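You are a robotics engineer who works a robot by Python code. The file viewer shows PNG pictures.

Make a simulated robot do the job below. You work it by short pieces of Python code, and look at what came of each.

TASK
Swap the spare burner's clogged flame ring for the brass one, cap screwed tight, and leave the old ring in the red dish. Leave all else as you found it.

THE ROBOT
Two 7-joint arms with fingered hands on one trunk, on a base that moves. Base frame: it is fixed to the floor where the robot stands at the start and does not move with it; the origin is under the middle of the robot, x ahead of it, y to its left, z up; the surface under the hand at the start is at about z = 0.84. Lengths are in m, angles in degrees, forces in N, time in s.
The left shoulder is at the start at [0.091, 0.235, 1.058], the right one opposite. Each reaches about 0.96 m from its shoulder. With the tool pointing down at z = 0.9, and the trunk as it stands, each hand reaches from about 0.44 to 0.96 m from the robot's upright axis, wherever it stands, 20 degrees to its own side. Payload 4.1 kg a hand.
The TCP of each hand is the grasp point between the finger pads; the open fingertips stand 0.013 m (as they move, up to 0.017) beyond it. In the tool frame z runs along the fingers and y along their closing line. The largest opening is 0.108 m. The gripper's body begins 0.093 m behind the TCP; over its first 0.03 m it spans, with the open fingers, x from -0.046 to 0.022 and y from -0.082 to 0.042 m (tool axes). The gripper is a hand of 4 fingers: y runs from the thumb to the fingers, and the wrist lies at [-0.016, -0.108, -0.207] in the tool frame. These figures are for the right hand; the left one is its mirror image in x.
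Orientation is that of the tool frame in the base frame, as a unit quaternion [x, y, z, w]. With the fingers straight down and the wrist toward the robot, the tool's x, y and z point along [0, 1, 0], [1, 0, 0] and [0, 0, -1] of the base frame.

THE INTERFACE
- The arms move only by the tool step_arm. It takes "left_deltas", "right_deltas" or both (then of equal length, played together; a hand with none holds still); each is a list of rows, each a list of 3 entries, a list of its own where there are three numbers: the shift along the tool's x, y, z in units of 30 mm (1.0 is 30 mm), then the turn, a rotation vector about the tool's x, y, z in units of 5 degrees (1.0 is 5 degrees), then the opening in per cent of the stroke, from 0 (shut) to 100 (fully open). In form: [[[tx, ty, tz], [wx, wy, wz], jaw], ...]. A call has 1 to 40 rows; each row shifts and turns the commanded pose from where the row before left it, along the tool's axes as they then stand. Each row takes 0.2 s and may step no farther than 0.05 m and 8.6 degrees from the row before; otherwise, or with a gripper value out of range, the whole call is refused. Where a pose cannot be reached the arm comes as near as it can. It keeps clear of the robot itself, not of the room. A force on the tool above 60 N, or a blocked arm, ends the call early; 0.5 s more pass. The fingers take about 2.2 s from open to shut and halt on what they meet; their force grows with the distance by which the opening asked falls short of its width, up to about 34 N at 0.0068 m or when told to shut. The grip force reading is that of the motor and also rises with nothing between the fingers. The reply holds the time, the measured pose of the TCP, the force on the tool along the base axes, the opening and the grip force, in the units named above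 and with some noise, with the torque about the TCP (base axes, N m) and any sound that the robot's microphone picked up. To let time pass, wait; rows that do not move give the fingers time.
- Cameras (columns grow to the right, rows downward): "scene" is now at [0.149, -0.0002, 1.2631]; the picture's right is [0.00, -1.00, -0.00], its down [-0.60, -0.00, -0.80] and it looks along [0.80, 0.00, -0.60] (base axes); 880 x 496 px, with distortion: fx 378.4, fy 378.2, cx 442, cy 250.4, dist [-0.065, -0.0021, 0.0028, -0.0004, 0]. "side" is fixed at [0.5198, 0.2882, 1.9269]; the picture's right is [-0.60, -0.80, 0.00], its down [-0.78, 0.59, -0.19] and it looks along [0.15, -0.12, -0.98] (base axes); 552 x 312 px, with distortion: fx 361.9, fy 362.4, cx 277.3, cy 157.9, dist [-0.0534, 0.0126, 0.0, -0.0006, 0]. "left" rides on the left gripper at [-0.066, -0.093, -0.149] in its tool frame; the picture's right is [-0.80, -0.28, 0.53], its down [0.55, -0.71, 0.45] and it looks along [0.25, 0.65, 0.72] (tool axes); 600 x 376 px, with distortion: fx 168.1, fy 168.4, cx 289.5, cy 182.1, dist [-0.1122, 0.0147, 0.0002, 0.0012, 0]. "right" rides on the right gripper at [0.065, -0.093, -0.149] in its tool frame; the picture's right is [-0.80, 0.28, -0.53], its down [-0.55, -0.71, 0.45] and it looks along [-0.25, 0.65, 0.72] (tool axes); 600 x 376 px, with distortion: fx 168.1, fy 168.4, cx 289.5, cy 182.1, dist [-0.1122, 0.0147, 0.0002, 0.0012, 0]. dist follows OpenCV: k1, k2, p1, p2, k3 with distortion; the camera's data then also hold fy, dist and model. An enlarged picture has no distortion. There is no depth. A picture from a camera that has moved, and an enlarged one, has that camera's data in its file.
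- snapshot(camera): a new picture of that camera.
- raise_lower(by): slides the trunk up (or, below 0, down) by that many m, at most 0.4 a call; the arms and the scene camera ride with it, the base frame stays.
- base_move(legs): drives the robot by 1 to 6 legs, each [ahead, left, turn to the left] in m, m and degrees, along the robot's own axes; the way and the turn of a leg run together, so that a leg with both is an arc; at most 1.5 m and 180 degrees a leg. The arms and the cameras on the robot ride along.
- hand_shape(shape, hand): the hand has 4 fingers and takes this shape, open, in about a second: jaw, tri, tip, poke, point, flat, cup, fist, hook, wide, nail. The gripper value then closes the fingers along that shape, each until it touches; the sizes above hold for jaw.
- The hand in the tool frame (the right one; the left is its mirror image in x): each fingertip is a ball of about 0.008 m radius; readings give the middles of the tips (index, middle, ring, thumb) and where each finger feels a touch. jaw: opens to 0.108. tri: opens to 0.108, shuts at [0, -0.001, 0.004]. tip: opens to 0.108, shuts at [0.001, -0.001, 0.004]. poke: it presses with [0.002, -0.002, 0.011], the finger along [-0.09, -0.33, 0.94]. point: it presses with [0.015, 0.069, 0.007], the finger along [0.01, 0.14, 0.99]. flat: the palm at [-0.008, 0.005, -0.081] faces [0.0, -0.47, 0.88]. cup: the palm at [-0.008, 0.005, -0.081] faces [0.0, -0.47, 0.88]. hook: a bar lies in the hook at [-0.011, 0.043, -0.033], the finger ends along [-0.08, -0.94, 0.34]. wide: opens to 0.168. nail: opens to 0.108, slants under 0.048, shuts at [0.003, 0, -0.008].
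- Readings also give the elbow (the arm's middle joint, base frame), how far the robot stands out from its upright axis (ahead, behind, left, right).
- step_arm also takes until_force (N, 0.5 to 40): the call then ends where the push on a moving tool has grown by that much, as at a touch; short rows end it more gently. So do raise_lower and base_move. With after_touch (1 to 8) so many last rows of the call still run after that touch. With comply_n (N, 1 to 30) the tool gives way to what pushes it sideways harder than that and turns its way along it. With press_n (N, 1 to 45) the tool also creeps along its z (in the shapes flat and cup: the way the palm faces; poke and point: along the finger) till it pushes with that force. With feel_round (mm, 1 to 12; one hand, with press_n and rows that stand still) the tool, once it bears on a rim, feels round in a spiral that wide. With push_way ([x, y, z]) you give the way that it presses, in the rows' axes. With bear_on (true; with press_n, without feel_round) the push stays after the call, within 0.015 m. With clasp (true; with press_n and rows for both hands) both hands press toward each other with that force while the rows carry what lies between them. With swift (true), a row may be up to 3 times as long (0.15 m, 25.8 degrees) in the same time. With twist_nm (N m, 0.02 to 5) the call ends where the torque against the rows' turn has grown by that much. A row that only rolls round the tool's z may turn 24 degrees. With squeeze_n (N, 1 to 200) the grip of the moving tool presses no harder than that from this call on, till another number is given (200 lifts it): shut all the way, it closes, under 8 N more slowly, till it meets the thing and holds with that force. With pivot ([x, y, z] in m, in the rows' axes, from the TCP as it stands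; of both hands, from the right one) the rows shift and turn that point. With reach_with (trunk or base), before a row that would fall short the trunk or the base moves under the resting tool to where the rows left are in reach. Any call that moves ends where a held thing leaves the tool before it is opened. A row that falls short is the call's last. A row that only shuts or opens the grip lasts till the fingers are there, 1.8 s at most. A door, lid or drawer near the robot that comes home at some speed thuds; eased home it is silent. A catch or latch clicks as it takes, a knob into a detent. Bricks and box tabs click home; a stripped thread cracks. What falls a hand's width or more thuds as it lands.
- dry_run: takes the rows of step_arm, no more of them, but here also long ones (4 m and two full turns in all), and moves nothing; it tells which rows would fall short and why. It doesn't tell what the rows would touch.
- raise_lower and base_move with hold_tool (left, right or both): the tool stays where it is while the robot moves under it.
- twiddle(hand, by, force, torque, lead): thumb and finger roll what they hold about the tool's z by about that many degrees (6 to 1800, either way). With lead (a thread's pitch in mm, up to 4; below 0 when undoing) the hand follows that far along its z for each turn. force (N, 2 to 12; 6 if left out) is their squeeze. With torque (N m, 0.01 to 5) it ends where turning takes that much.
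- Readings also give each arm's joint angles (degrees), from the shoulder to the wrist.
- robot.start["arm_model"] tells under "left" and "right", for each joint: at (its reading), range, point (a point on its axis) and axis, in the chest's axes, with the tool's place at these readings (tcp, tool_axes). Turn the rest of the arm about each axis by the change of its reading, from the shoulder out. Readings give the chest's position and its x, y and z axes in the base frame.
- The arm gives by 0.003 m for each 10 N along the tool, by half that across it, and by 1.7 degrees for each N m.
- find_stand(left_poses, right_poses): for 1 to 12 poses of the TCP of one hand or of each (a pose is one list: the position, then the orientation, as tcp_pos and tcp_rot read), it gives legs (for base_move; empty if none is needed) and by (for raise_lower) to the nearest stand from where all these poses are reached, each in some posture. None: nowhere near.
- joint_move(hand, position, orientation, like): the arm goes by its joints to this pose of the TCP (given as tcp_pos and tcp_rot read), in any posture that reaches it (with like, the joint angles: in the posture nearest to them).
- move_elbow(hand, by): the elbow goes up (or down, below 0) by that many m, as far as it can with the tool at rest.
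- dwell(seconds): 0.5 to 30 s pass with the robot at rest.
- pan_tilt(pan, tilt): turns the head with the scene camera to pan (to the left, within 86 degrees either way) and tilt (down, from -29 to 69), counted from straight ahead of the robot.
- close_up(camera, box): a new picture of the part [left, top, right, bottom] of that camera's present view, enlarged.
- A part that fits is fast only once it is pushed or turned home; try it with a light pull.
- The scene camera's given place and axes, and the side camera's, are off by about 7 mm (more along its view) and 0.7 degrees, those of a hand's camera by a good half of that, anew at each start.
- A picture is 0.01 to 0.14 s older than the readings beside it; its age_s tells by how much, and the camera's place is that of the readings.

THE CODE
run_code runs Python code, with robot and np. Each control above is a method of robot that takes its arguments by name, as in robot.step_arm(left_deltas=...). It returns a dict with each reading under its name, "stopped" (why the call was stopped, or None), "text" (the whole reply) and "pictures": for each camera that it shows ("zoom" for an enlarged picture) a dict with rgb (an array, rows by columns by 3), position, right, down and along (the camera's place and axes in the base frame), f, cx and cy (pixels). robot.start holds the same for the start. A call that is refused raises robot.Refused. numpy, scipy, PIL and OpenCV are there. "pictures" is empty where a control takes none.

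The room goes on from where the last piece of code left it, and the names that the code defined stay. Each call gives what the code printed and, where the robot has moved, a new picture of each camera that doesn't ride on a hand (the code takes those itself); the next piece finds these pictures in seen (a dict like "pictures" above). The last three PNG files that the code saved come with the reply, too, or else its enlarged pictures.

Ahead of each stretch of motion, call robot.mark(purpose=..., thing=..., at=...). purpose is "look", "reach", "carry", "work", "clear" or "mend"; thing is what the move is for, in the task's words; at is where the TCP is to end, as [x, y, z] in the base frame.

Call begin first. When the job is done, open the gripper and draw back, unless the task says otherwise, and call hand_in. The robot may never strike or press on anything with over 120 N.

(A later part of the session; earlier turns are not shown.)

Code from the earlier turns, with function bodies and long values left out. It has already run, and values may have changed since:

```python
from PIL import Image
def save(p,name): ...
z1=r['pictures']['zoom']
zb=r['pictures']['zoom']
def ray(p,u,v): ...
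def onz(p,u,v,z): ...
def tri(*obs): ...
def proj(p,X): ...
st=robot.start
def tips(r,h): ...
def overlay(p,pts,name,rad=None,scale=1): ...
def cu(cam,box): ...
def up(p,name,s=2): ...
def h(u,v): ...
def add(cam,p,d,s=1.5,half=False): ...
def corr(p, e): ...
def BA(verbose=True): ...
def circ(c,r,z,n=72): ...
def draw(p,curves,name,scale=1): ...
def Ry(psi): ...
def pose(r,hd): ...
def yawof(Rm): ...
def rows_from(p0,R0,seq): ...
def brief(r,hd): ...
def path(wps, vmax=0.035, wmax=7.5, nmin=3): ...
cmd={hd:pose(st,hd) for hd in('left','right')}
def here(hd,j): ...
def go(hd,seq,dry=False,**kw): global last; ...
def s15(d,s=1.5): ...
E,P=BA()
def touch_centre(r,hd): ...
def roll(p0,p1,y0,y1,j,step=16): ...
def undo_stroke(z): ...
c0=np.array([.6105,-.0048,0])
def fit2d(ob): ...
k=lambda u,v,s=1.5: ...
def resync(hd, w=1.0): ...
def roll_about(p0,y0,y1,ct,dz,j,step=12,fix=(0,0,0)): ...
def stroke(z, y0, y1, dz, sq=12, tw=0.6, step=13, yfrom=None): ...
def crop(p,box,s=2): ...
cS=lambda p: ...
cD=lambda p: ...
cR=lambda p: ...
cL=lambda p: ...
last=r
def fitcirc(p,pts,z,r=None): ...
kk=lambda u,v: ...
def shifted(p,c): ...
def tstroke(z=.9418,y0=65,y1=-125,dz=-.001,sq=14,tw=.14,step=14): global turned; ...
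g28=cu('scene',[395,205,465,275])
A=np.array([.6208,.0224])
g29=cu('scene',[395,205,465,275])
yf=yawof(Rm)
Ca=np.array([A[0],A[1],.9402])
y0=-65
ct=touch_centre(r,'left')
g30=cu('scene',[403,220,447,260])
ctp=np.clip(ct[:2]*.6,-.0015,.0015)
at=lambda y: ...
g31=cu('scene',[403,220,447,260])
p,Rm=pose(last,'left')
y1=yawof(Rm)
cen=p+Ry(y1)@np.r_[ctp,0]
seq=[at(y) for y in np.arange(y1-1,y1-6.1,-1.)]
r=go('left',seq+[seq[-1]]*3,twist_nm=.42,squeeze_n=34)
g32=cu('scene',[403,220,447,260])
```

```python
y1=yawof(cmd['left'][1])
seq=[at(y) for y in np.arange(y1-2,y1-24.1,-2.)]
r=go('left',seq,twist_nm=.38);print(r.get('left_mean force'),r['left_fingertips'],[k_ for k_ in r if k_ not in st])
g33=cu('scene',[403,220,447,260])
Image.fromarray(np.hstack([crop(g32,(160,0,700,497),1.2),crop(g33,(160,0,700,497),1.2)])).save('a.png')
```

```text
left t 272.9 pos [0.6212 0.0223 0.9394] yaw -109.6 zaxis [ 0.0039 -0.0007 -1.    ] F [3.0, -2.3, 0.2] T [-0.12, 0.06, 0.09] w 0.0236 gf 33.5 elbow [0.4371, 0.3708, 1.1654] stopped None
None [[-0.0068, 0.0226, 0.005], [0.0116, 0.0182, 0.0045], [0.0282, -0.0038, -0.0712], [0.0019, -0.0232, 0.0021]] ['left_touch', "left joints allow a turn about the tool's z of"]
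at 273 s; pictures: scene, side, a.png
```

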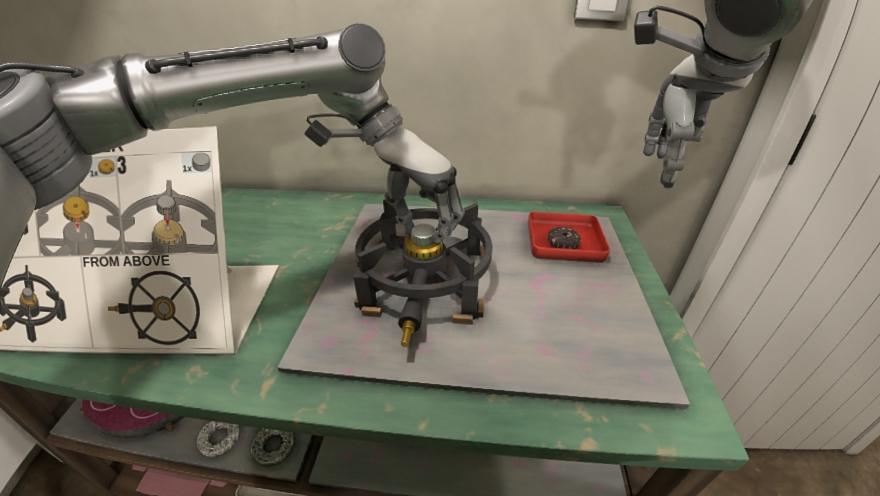

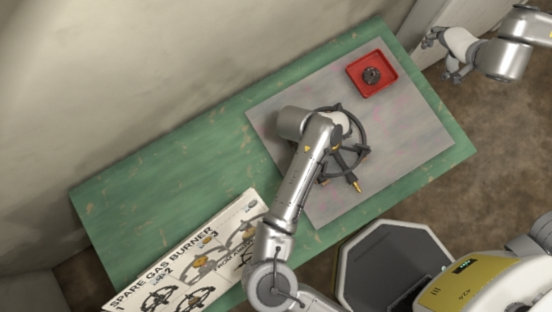

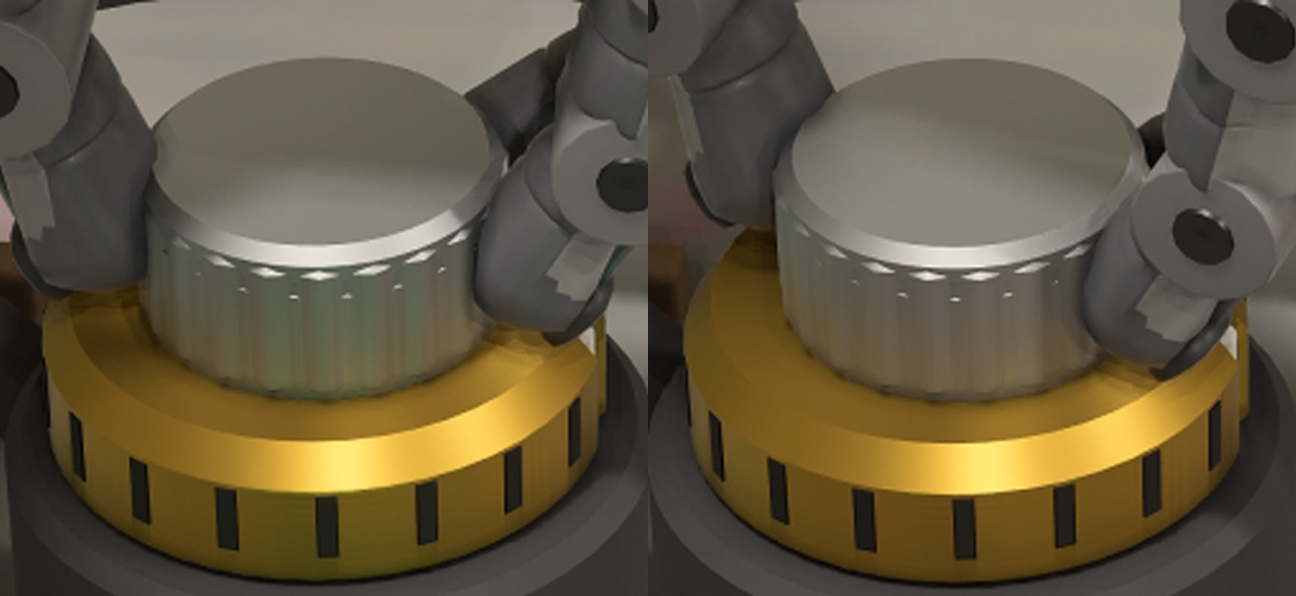

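```python
cen=cen+[.0005,-.0004,.0007]
ims=[g33]
for i in range(2):
    y1=yawof(cmd['left'][1])
    r=go('left',[at(y1-2.5),at(y1-5)]);print(r['left_fingertips'],r['left_touch'],[k_ for k_ in r if k_ not in st])
    ims.append(cu('scene',[403,220,447,260]))
    if np.hypot(*r['left_ft_force'][:2])>6.5 or r['left_ft_torque'][2]>.5: break
Image.fromarray(np.vstack([crop(g,(200,190,680,470),1.6) for g in ims])).save('a.png')
```

```text
left t 273.8 pos [0.6251 0.0196 0.9395] yaw -114.4 zaxis [ 0.007  -0.0056 -1.    ] F [8.3, -6.7, 1.0] T [-0.27, -0.03, 0.38] w 0.0236 gf 33.5 elbow [0.4416, 0.3641, 1.1645] stopped None
[[-0.0076, 0.0217, 0.0036], [0.0094, 0.0185, 0.0037], [0.0282, -0.0038, -0.0712], [0.0008, -0.0224, 0.0026]] [[-0.0073, 0.018, 0.0048], [0.0059, 0.015, 0.0092], None, [0.0005, -0.0182, 0.0009]] ['left_touch', "left joints allow a turn about the tool's z of"]
at 274 s; pictures: scene, side, a.png
```

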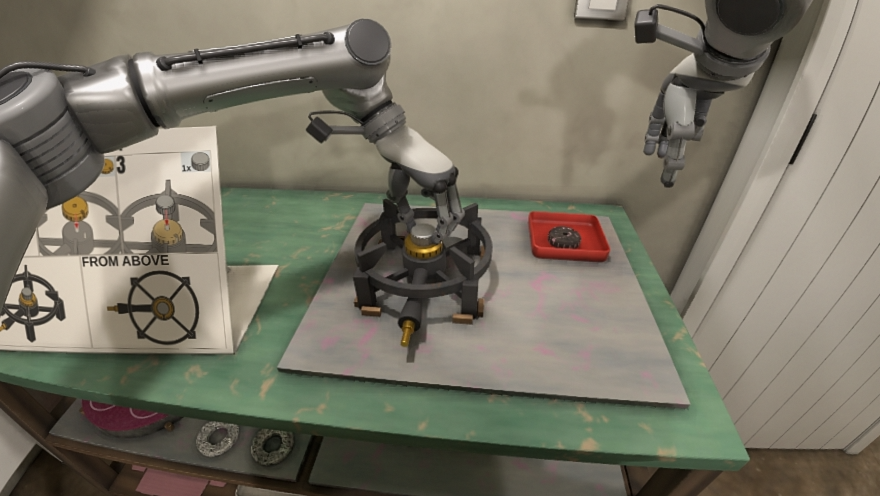

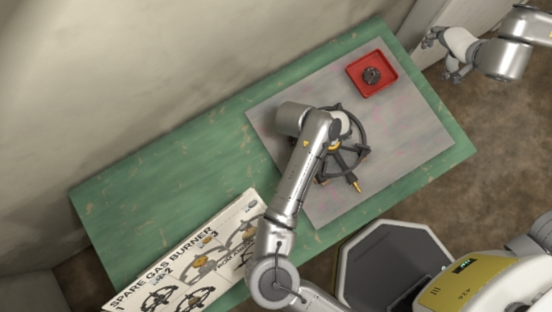

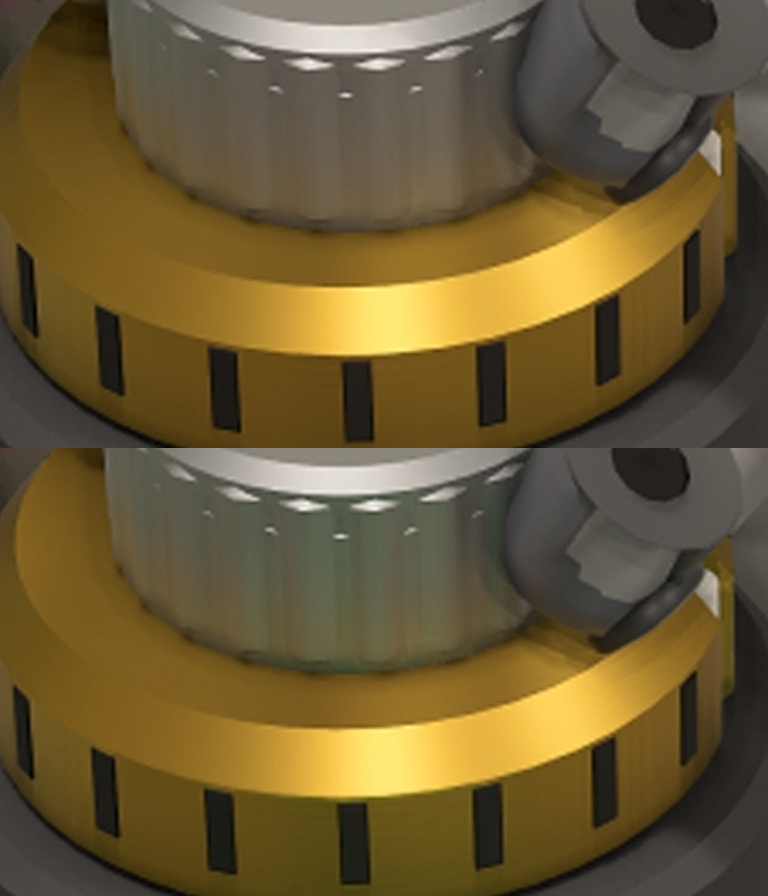

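```python
q,Rq,_=at(-110)
back=np.array([-.0093,-.0272,0])
robot.mark(purpose='mend',thing='board under the burner',at=list(q+back))
r=go('left',[at(-112),at(-110),at(-110)]);print(r['left_touch'])
assert np.hypot(*r['left_ft_force'][:2])<7
us=np.array([.05,.12,.22,.34,.48,.62,.76,.88,.97,1.04])
r=go('left',[(q+back*u,Rq,0) for u in us],until_force=20);touch_centre(r,'left');print(r['left_fingertips'],[k_ for k_ in r if k_ not in st])
sc=robot.snapshot(camera='scene')['pictures']['scene']
g34=cu('scene',[360,190,530,360])
Image.fromarray(np.vstack([z1['rgb'],g34['rgb']]).astype('uint8')).save('a.png')
```

```text
left t 274.9 pos [0.625  0.0197 0.9395] yaw -110.2 zaxis [-0.0007 -0.0039 -1.    ] F [10.5, -7.0, 0.7] T [-0.22, -0.06, 0.02] w 0.0234 gf 34.1 elbow [0.4343, 0.3698, 1.168] stopped None
[[-0.0071, 0.0168, 0.0042], [0.0048, 0.0153, 0.0089], None, [-0.0006, -0.0176, 0.0005]]
Traceback (most recent call last):
  File "code60", line 6, in <module>
    assert np.hypot(*r['left_ft_force'][:2])<7
           ^^^^^^^^^^^^^^^^^^^^^^^^^^^^^^^^^^^
AssertionError
at 275 s; pictures: scene, side
```

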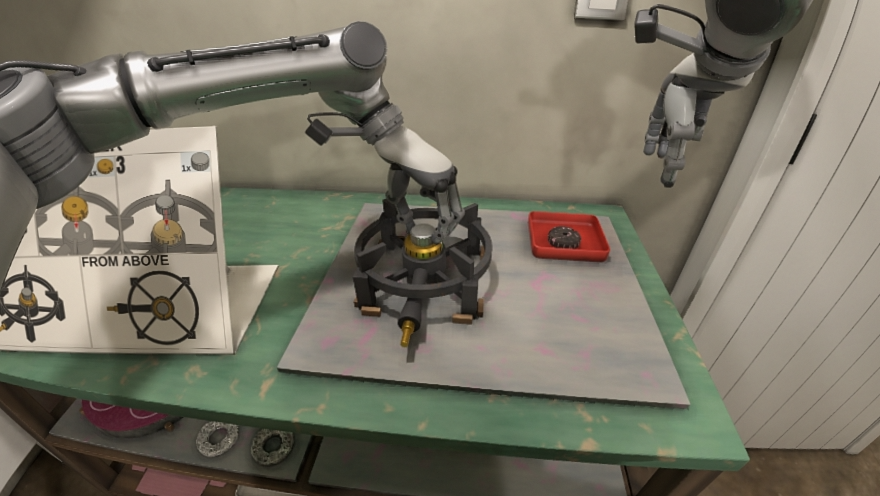

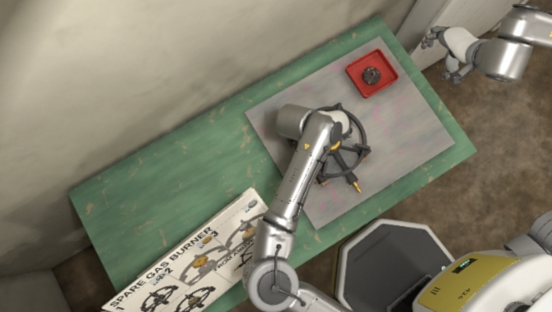

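```python
p,Rm=cmd['left'];yf=yawof(Rm)
Ca=np.array([.6210,.0222,.9418]);y0=-95
robot.mark(purpose='work',thing='cap',at=list(Ca))
r=go('left',[(p,Rm,47),(p+[0,0,.001],Ry(yf+4),47),(Ca,Ry(y0-4),47),(Ca,Ry(y0),47),(Ca,Ry(y0),47)],squeeze_n=26)
resync('left',.6)
r=go('left',[(Ca,Ry(y0),0)]*5,squeeze_n=26);ct=touch_centre(r,'left');print('  grip mean',r.get('left_mean force'),r['left_fingertips'],r['left_touch'])
assert ct is not None and np.hypot(*r['left_mean force'][:2])<4
ims=[cu('scene',[403,220,447,260])]
ctp=np.clip(ct[:2]*.6,-.0015,.0015);cen=Ca+Ry(y0)@np.r_[ctp,0]+np.r_[np.array(r['left_mean force'][:2])*.0002,0]
for i in range(2):
    y1=yawof(cmd['left'][1])
    r=go('left',[at(y1-2.5),at(y1-5)]);print(r['left_fingertips'],r['left_touch'],[k_ for k_ in r if k_ not in st])
    ims.append(cu('scene',[403,220,447,260]))
    if np.hypot(*r['left_ft_force'][:2])>7 or r['left_ft_torque'][2]>.45: break
Image.fromarray(np.vstack([crop(g,(160,190,720,430),1.6) for g in ims])).save('a.png')
```

```text
left t 278.2 pos [0.621  0.022  0.9419] yaw -95.3 zaxis [ 0. -0. -1.] F [-0.2, 0.3, -0.1] T [-0.01, 0.01, 0.0] w 0.0511 gf 0.0 elbow [0.4207, 0.3906, 1.1867] stopped None
left t 281.4 pos [0.6203 0.0238 0.9412] yaw -95.2 zaxis [-0.0001 -0.002  -1.    ] F [0.8, 0.4, -0.1] T [-0.05, 0.0, 0.07] w 0.0273 gf 26.5 elbow [0.4209, 0.3901, 1.1854] stopped None
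  centre tool [-0.0003  0.0015  0.0028] r 0.0186 base [0.6199 0.0223 0.9384]
  grip mean [1.12, 0.33, -0.01] [[-0.0099, 0.0223, 0.0042], [0.0094, 0.0219, 0.0034], [0.0269, -0.0054, -0.0719], [0.001, -0.0215, 0.0028]] [[-0.0079, 0.0185, 0.0025], [0.0069, 0.0187, 0.0036], None, [0.0007, -0.0171, 0.0023]]
left t 282.3 pos [0.6202 0.0237 0.9414] yaw -99.6 zaxis [-0.0018  0.0022 -1.    ] F [1.1, 1.5, -4.3] T [-0.1, -0.04, 0.44] w 0.0273 gf 25.8 elbow [0.4259, 0.3833, 1.1839] stopped None
[[-0.0077, 0.0216, 0.0039], [0.0102, 0.0218, 0.0039], [0.0269, -0.0054, -0.0719], [0.001, -0.0215, 0.0028]] [[-0.0066, 0.0177, 0.0034], [0.0069, 0.0181, 0.0031], None, [0.0029, -0.0166, 0.0019]] ['left_touch', "left joints allow a turn about the tool's z of"]
left t 283.2 pos [0.6209 0.0243 0.9418] yaw -104.3 zaxis [-0.0005 -0.004  -1.    ] F [2.8, -0.3, -1.3] T [0.01, -0.04, 0.5] w 0.0264 gf 26.2 elbow [0.4293, 0.3795, 1.1722] stopped None
[[-0.0077, 0.0216, 0.0039], [0.0102, 0.0206, 0.0031], [0.0269, -0.0054, -0.0719], [0.001, -0.0215, 0.0028]] [[-0.0077, 0.0172, 0.0027], [0.0071, 0.0181, 0.004], None, [0.0015, -0.0174, 0.0029]] ['left_touch', "left joints allow a turn about the tool's z of"]
at 283 s; pictures: scene, side, a.png
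```

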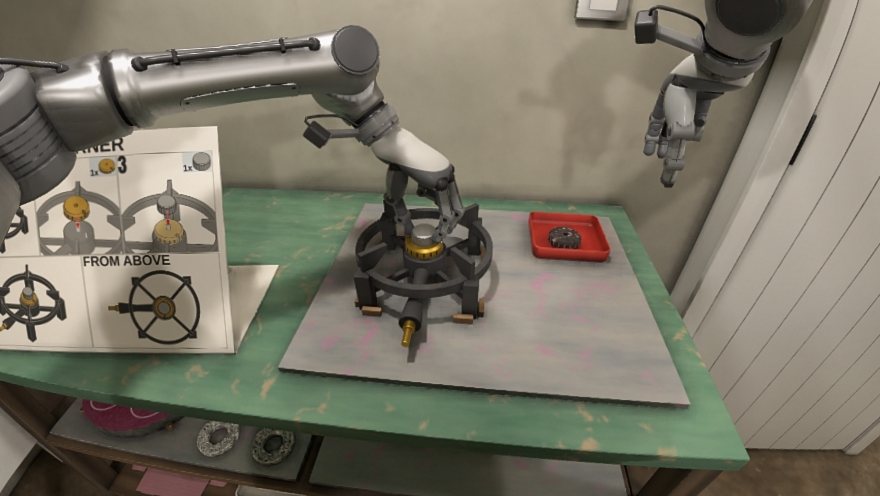

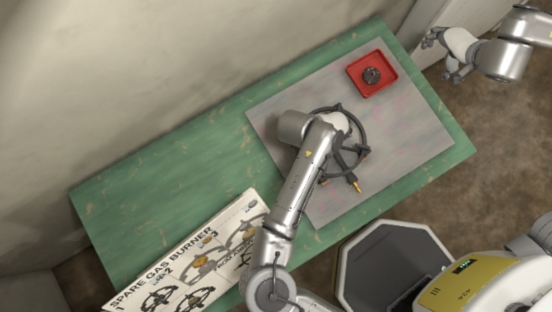

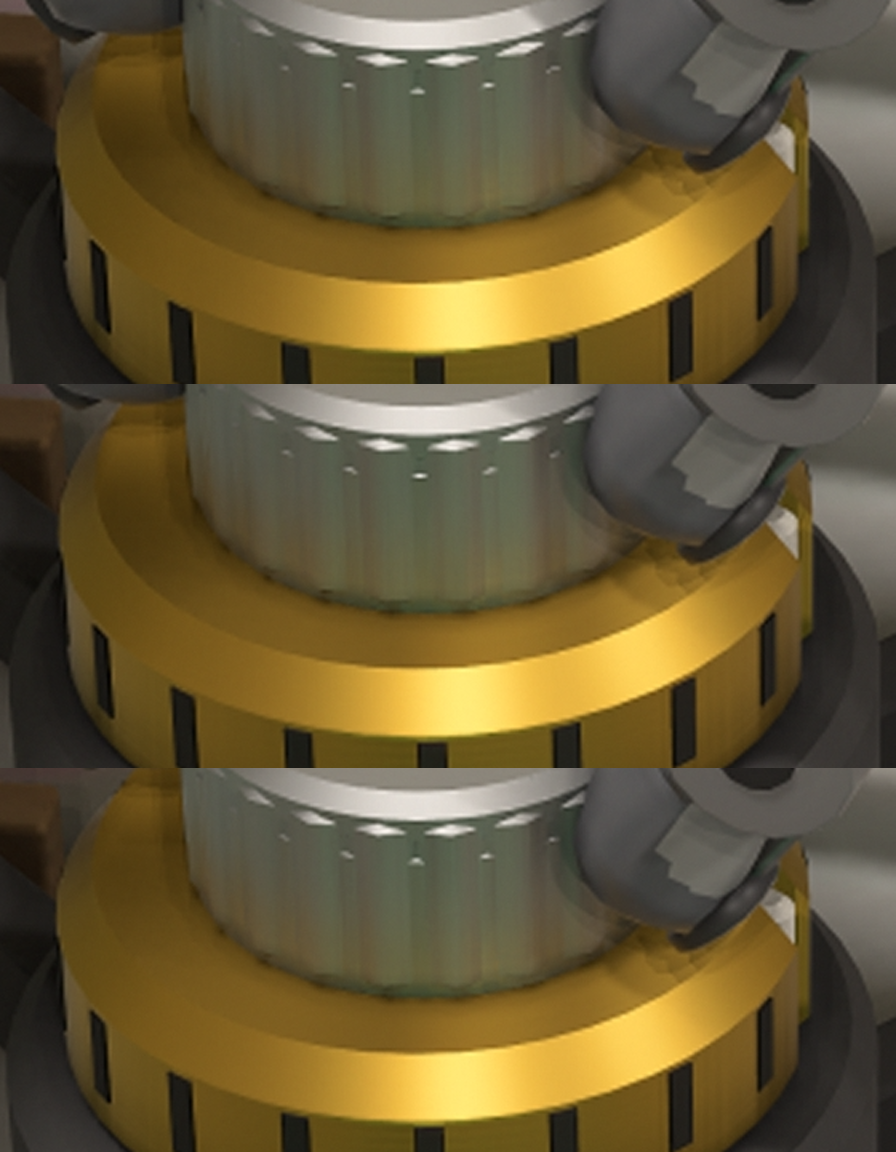

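```python
y1=yawof(cmd['left'][1]);q,Rq,_=at(y1+3)
robot.mark(purpose='mend',thing='board under the burner',at=list(q+back))
us=np.array([.03,.09,.18,.30,.44,.58,.72,.85,.96,1.05])
r=go('left',[(q,Rq,0)]+[(q+back*u,Rq,0) for u in us],until_force=20);touch_centre(r,'left');print(r['left_fingertips'],[k_ for k_ in r if k_ not in st])
g34=cu('scene',[360,190,530,360])
Image.fromarray(np.vstack([z1['rgb'],g34['rgb']]).astype('uint8')).save('a.png')
```

```text
left t 285.6 pos [0.6176 0.0132 0.9421] yaw -101.9 zaxis [ 0.0012  0.0119 -0.9999] F [1.0, 5.4, -1.0] T [0.0, 0.01, 0.16] w 0.0249 gf 26.0 elbow [0.4295, 0.3776, 1.1805] stopped stopped in row 9 (left hand): the force on the tool changed by as much as was asked; the commanded pose now lies on the row's line, as far along as the tool got
  centre tool [-0.0002 -0.0038  0.0031] r 0.0181 base [0.6182 0.017  0.9391]
[[-0.0087, 0.0168, 0.0034], [0.01, 0.0174, 0.0031], [0.0269, -0.0054, -0.0719], [0.0014, -0.0272, 0.0036]] ['left_touch', "left joints allow a turn about the tool's z of", 'stopped in row 9 (left hand)']
at 286 s; pictures: scene, side, a.png
```

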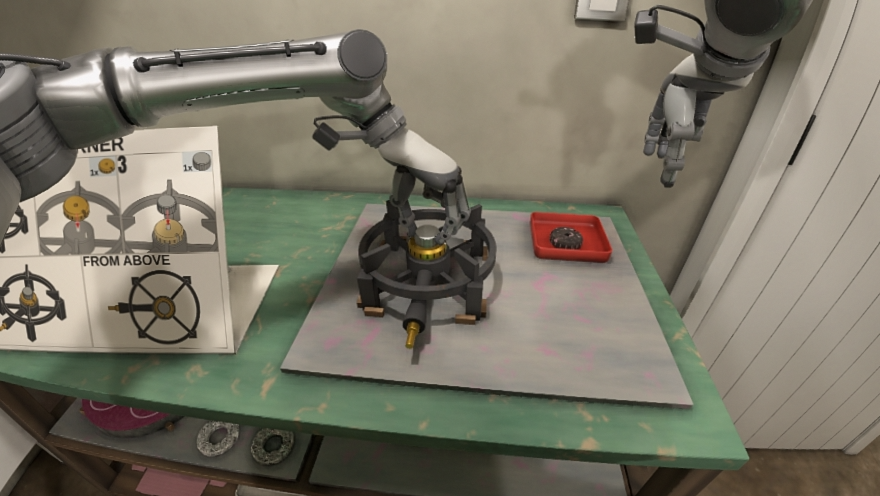

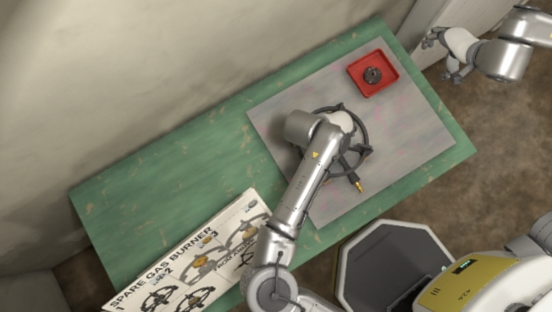

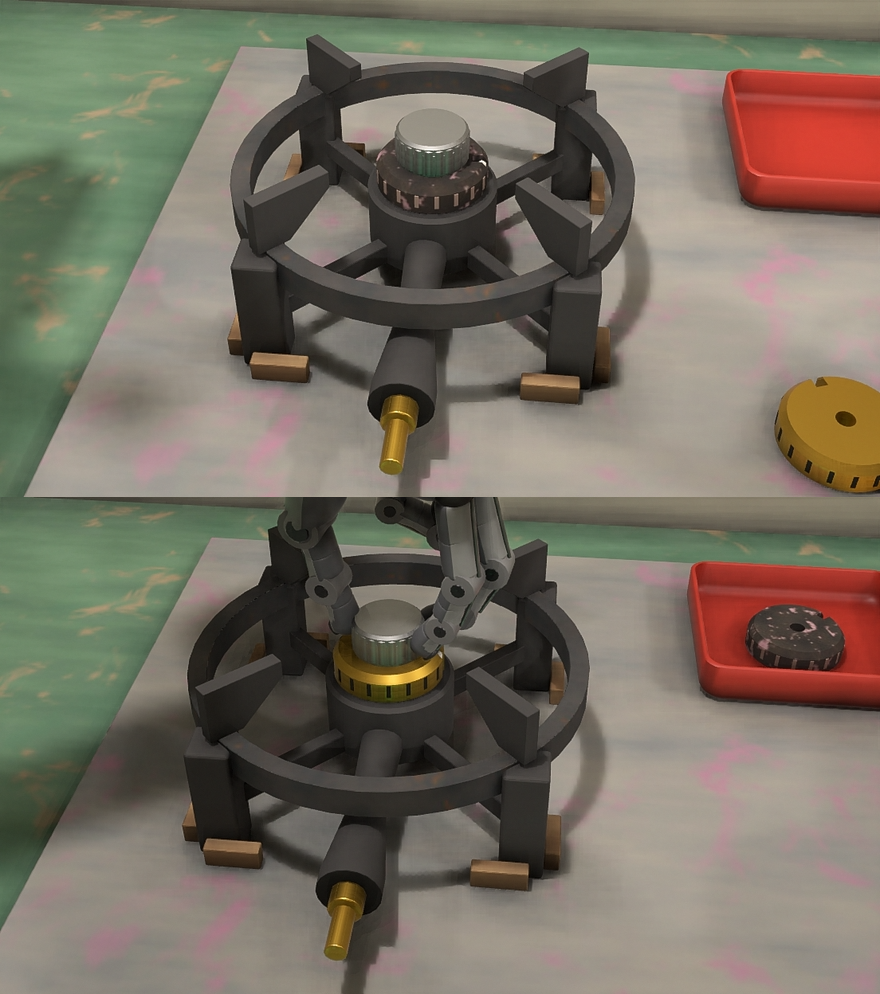

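```python
p,Rm=pose(last,'left');yf=yawof(Rm);cmd['left']=(p,Ry(yf))
out=[.585,.15,1.06]
robot.mark(purpose='clear',thing='cap',at=out)
p1=p+[.0005,.003,0]
seq=[(p1,Ry(yf),55),(p1,Ry(yf),55)]+path([[*p1,yf,55],[p1[0],p1[1]+.002,.98,yf,58],[.607,.07,1.03,-80,70],[*out,-50,85]],vmax=.035)
rr=go('left',seq,dry=True);assert 'every row is in reach' in rr['text']
r=go('left',seq[:2]);print(r.get('left_touch'))
assert not r['stopped'] and not r.get('left_touch')
r=go('left',seq[2:])
g35=cu('scene',[398,215,458,272]);save(g35,'a.png')
g36=cu('scene',[340,185,640,355]);save(g36,'b.png')
s7=cu('side',[280,40,430,200]);up(s7,'c.png',1.6)
sc=cS(robot.snapshot(camera='scene')['pictures']['scene'])
```

```text
14 rows; every row is in reach
left fingertips at the last pose, as now bent (base frame): [[0.589, 0.131, 1.057], [0.604, 0.143, 1.057], [0.602, 0.171, 1.131], [0.569, 0.172, 1.057]]
left t 287.3 pos [0.6166 0.0156 0.9423] yaw -102.4 zaxis [ 0.0004  0.004  -1.    ] F [-0.3, 0.3, -0.2] T [0.03, -0.01, -0.01] w 0.0594 gf 0.0 elbow [0.4272, 0.3816, 1.1757] stopped None
None
left t 290.3 pos [0.5844 0.15   1.0605] yaw -50.1 zaxis [ 0.0019  0.0007 -1.    ] F [0.2, 0.4, -0.4] T [0.02, -0.02, 0.0] w 0.094 gf 0.2 elbow [0.2872, 0.4933, 1.2764] stopped None
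at 290 s; pictures: scene, side, a.png, b.png, c.png
```

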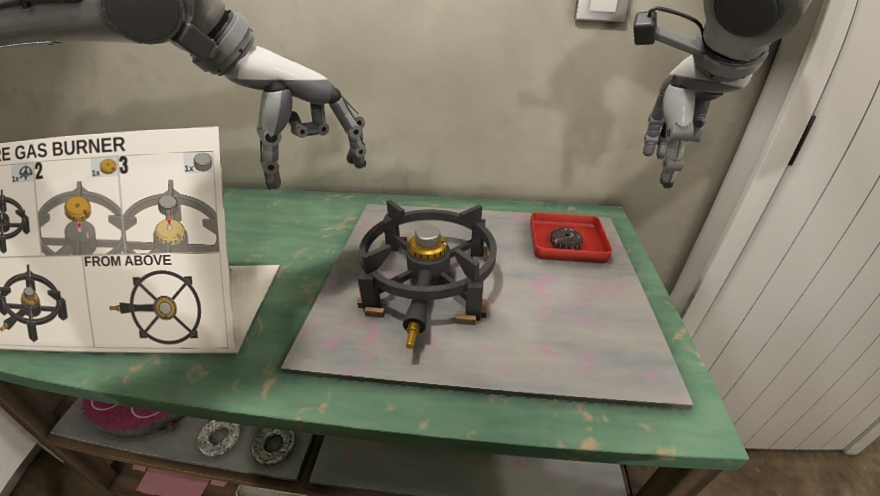

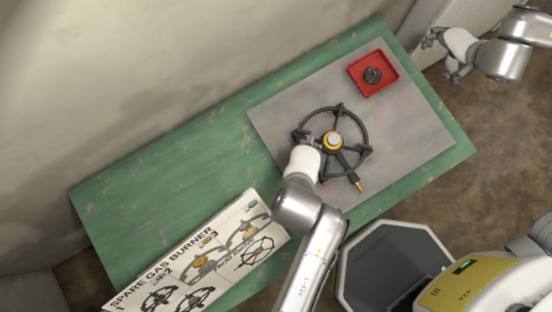

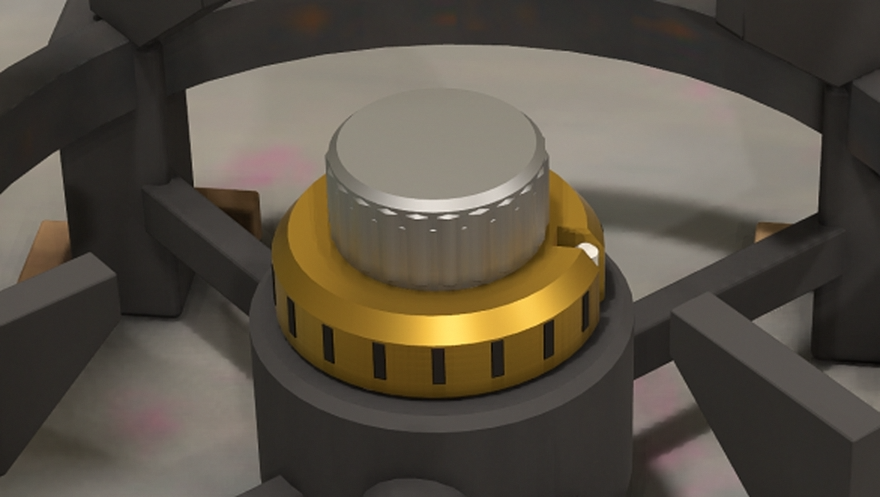

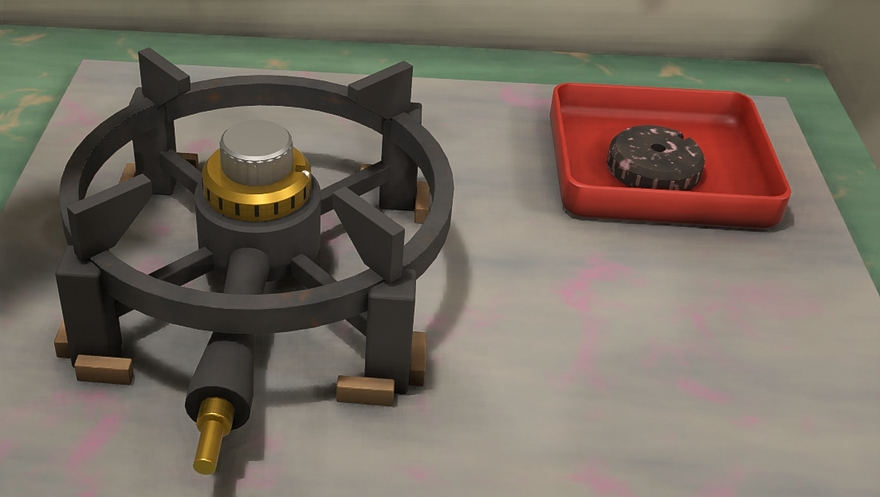

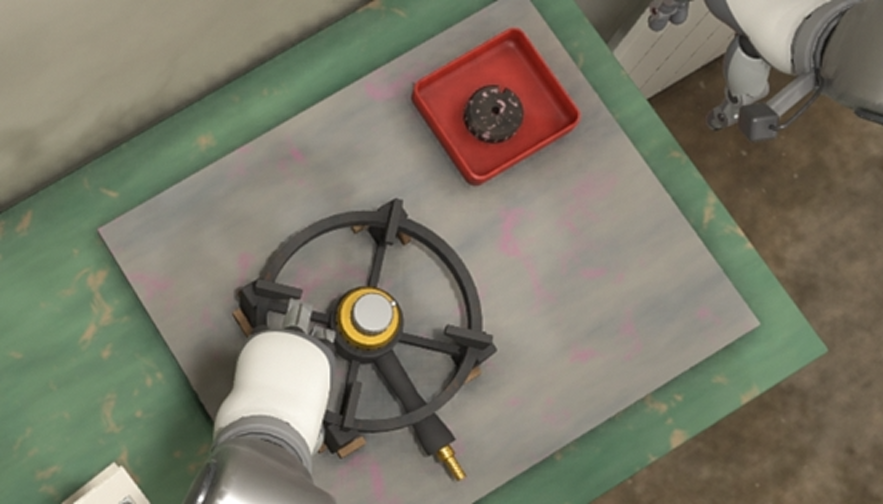

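```python
g37=cu('scene',[406,221,450,261])
Image.fromarray(np.vstack([crop(ims[-1],(160,190,720,430),1.6),crop(g37,(160,190,720,430),1.6)])).save('a.png')
p=cS(g35)
pin_=onz(p,587,250,.9245);ax=pin_[:2]-.0255*np.array([np.cos(np.radians(-96.5)),np.sin(np.radians(-96.5))])
o,d=ray(p,437,144);print('burner axis',ax,'moved',ax-c0[:2],np.linalg.norm(ax-c0[:2]),'cap top z',(o+d*(ax[0]-o[0])/d[0])[2])
p=cS(zb);pin_=onz(p,553,203,.9245);ax=pin_[:2]-.0255*np.array([np.cos(np.radians(-96)),np.sin(np.radians(-96))]);o,d=ray(p,440,122);print('at start: cap top z',(o+d*(ax[0]-o[0])/d[0])[2])
print('board corners moved',onz(sc,692,404,.852)-P['matFR'],onz(sc,283,368,.852)-P['matFL'])
```

```text
burner axis [0.6157 0.017 ] moved [0.0052 0.0218] 0.022391743516020537 cap top z 0.94463533121641
at start: cap top z 0.9447793193065188
board corners moved [ 0.0052  0.0241 -0.0002] [0.0077 0.0228 0.0002]
at 290 s; pictures: a.png
```

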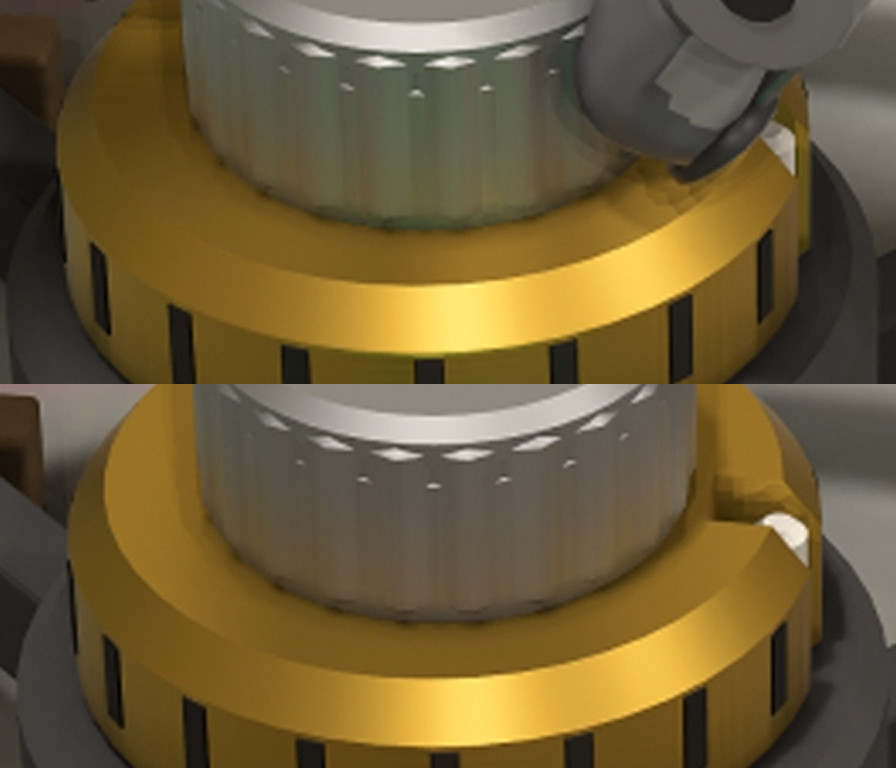

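Request:
hand_in()

```text
Handed in.
```

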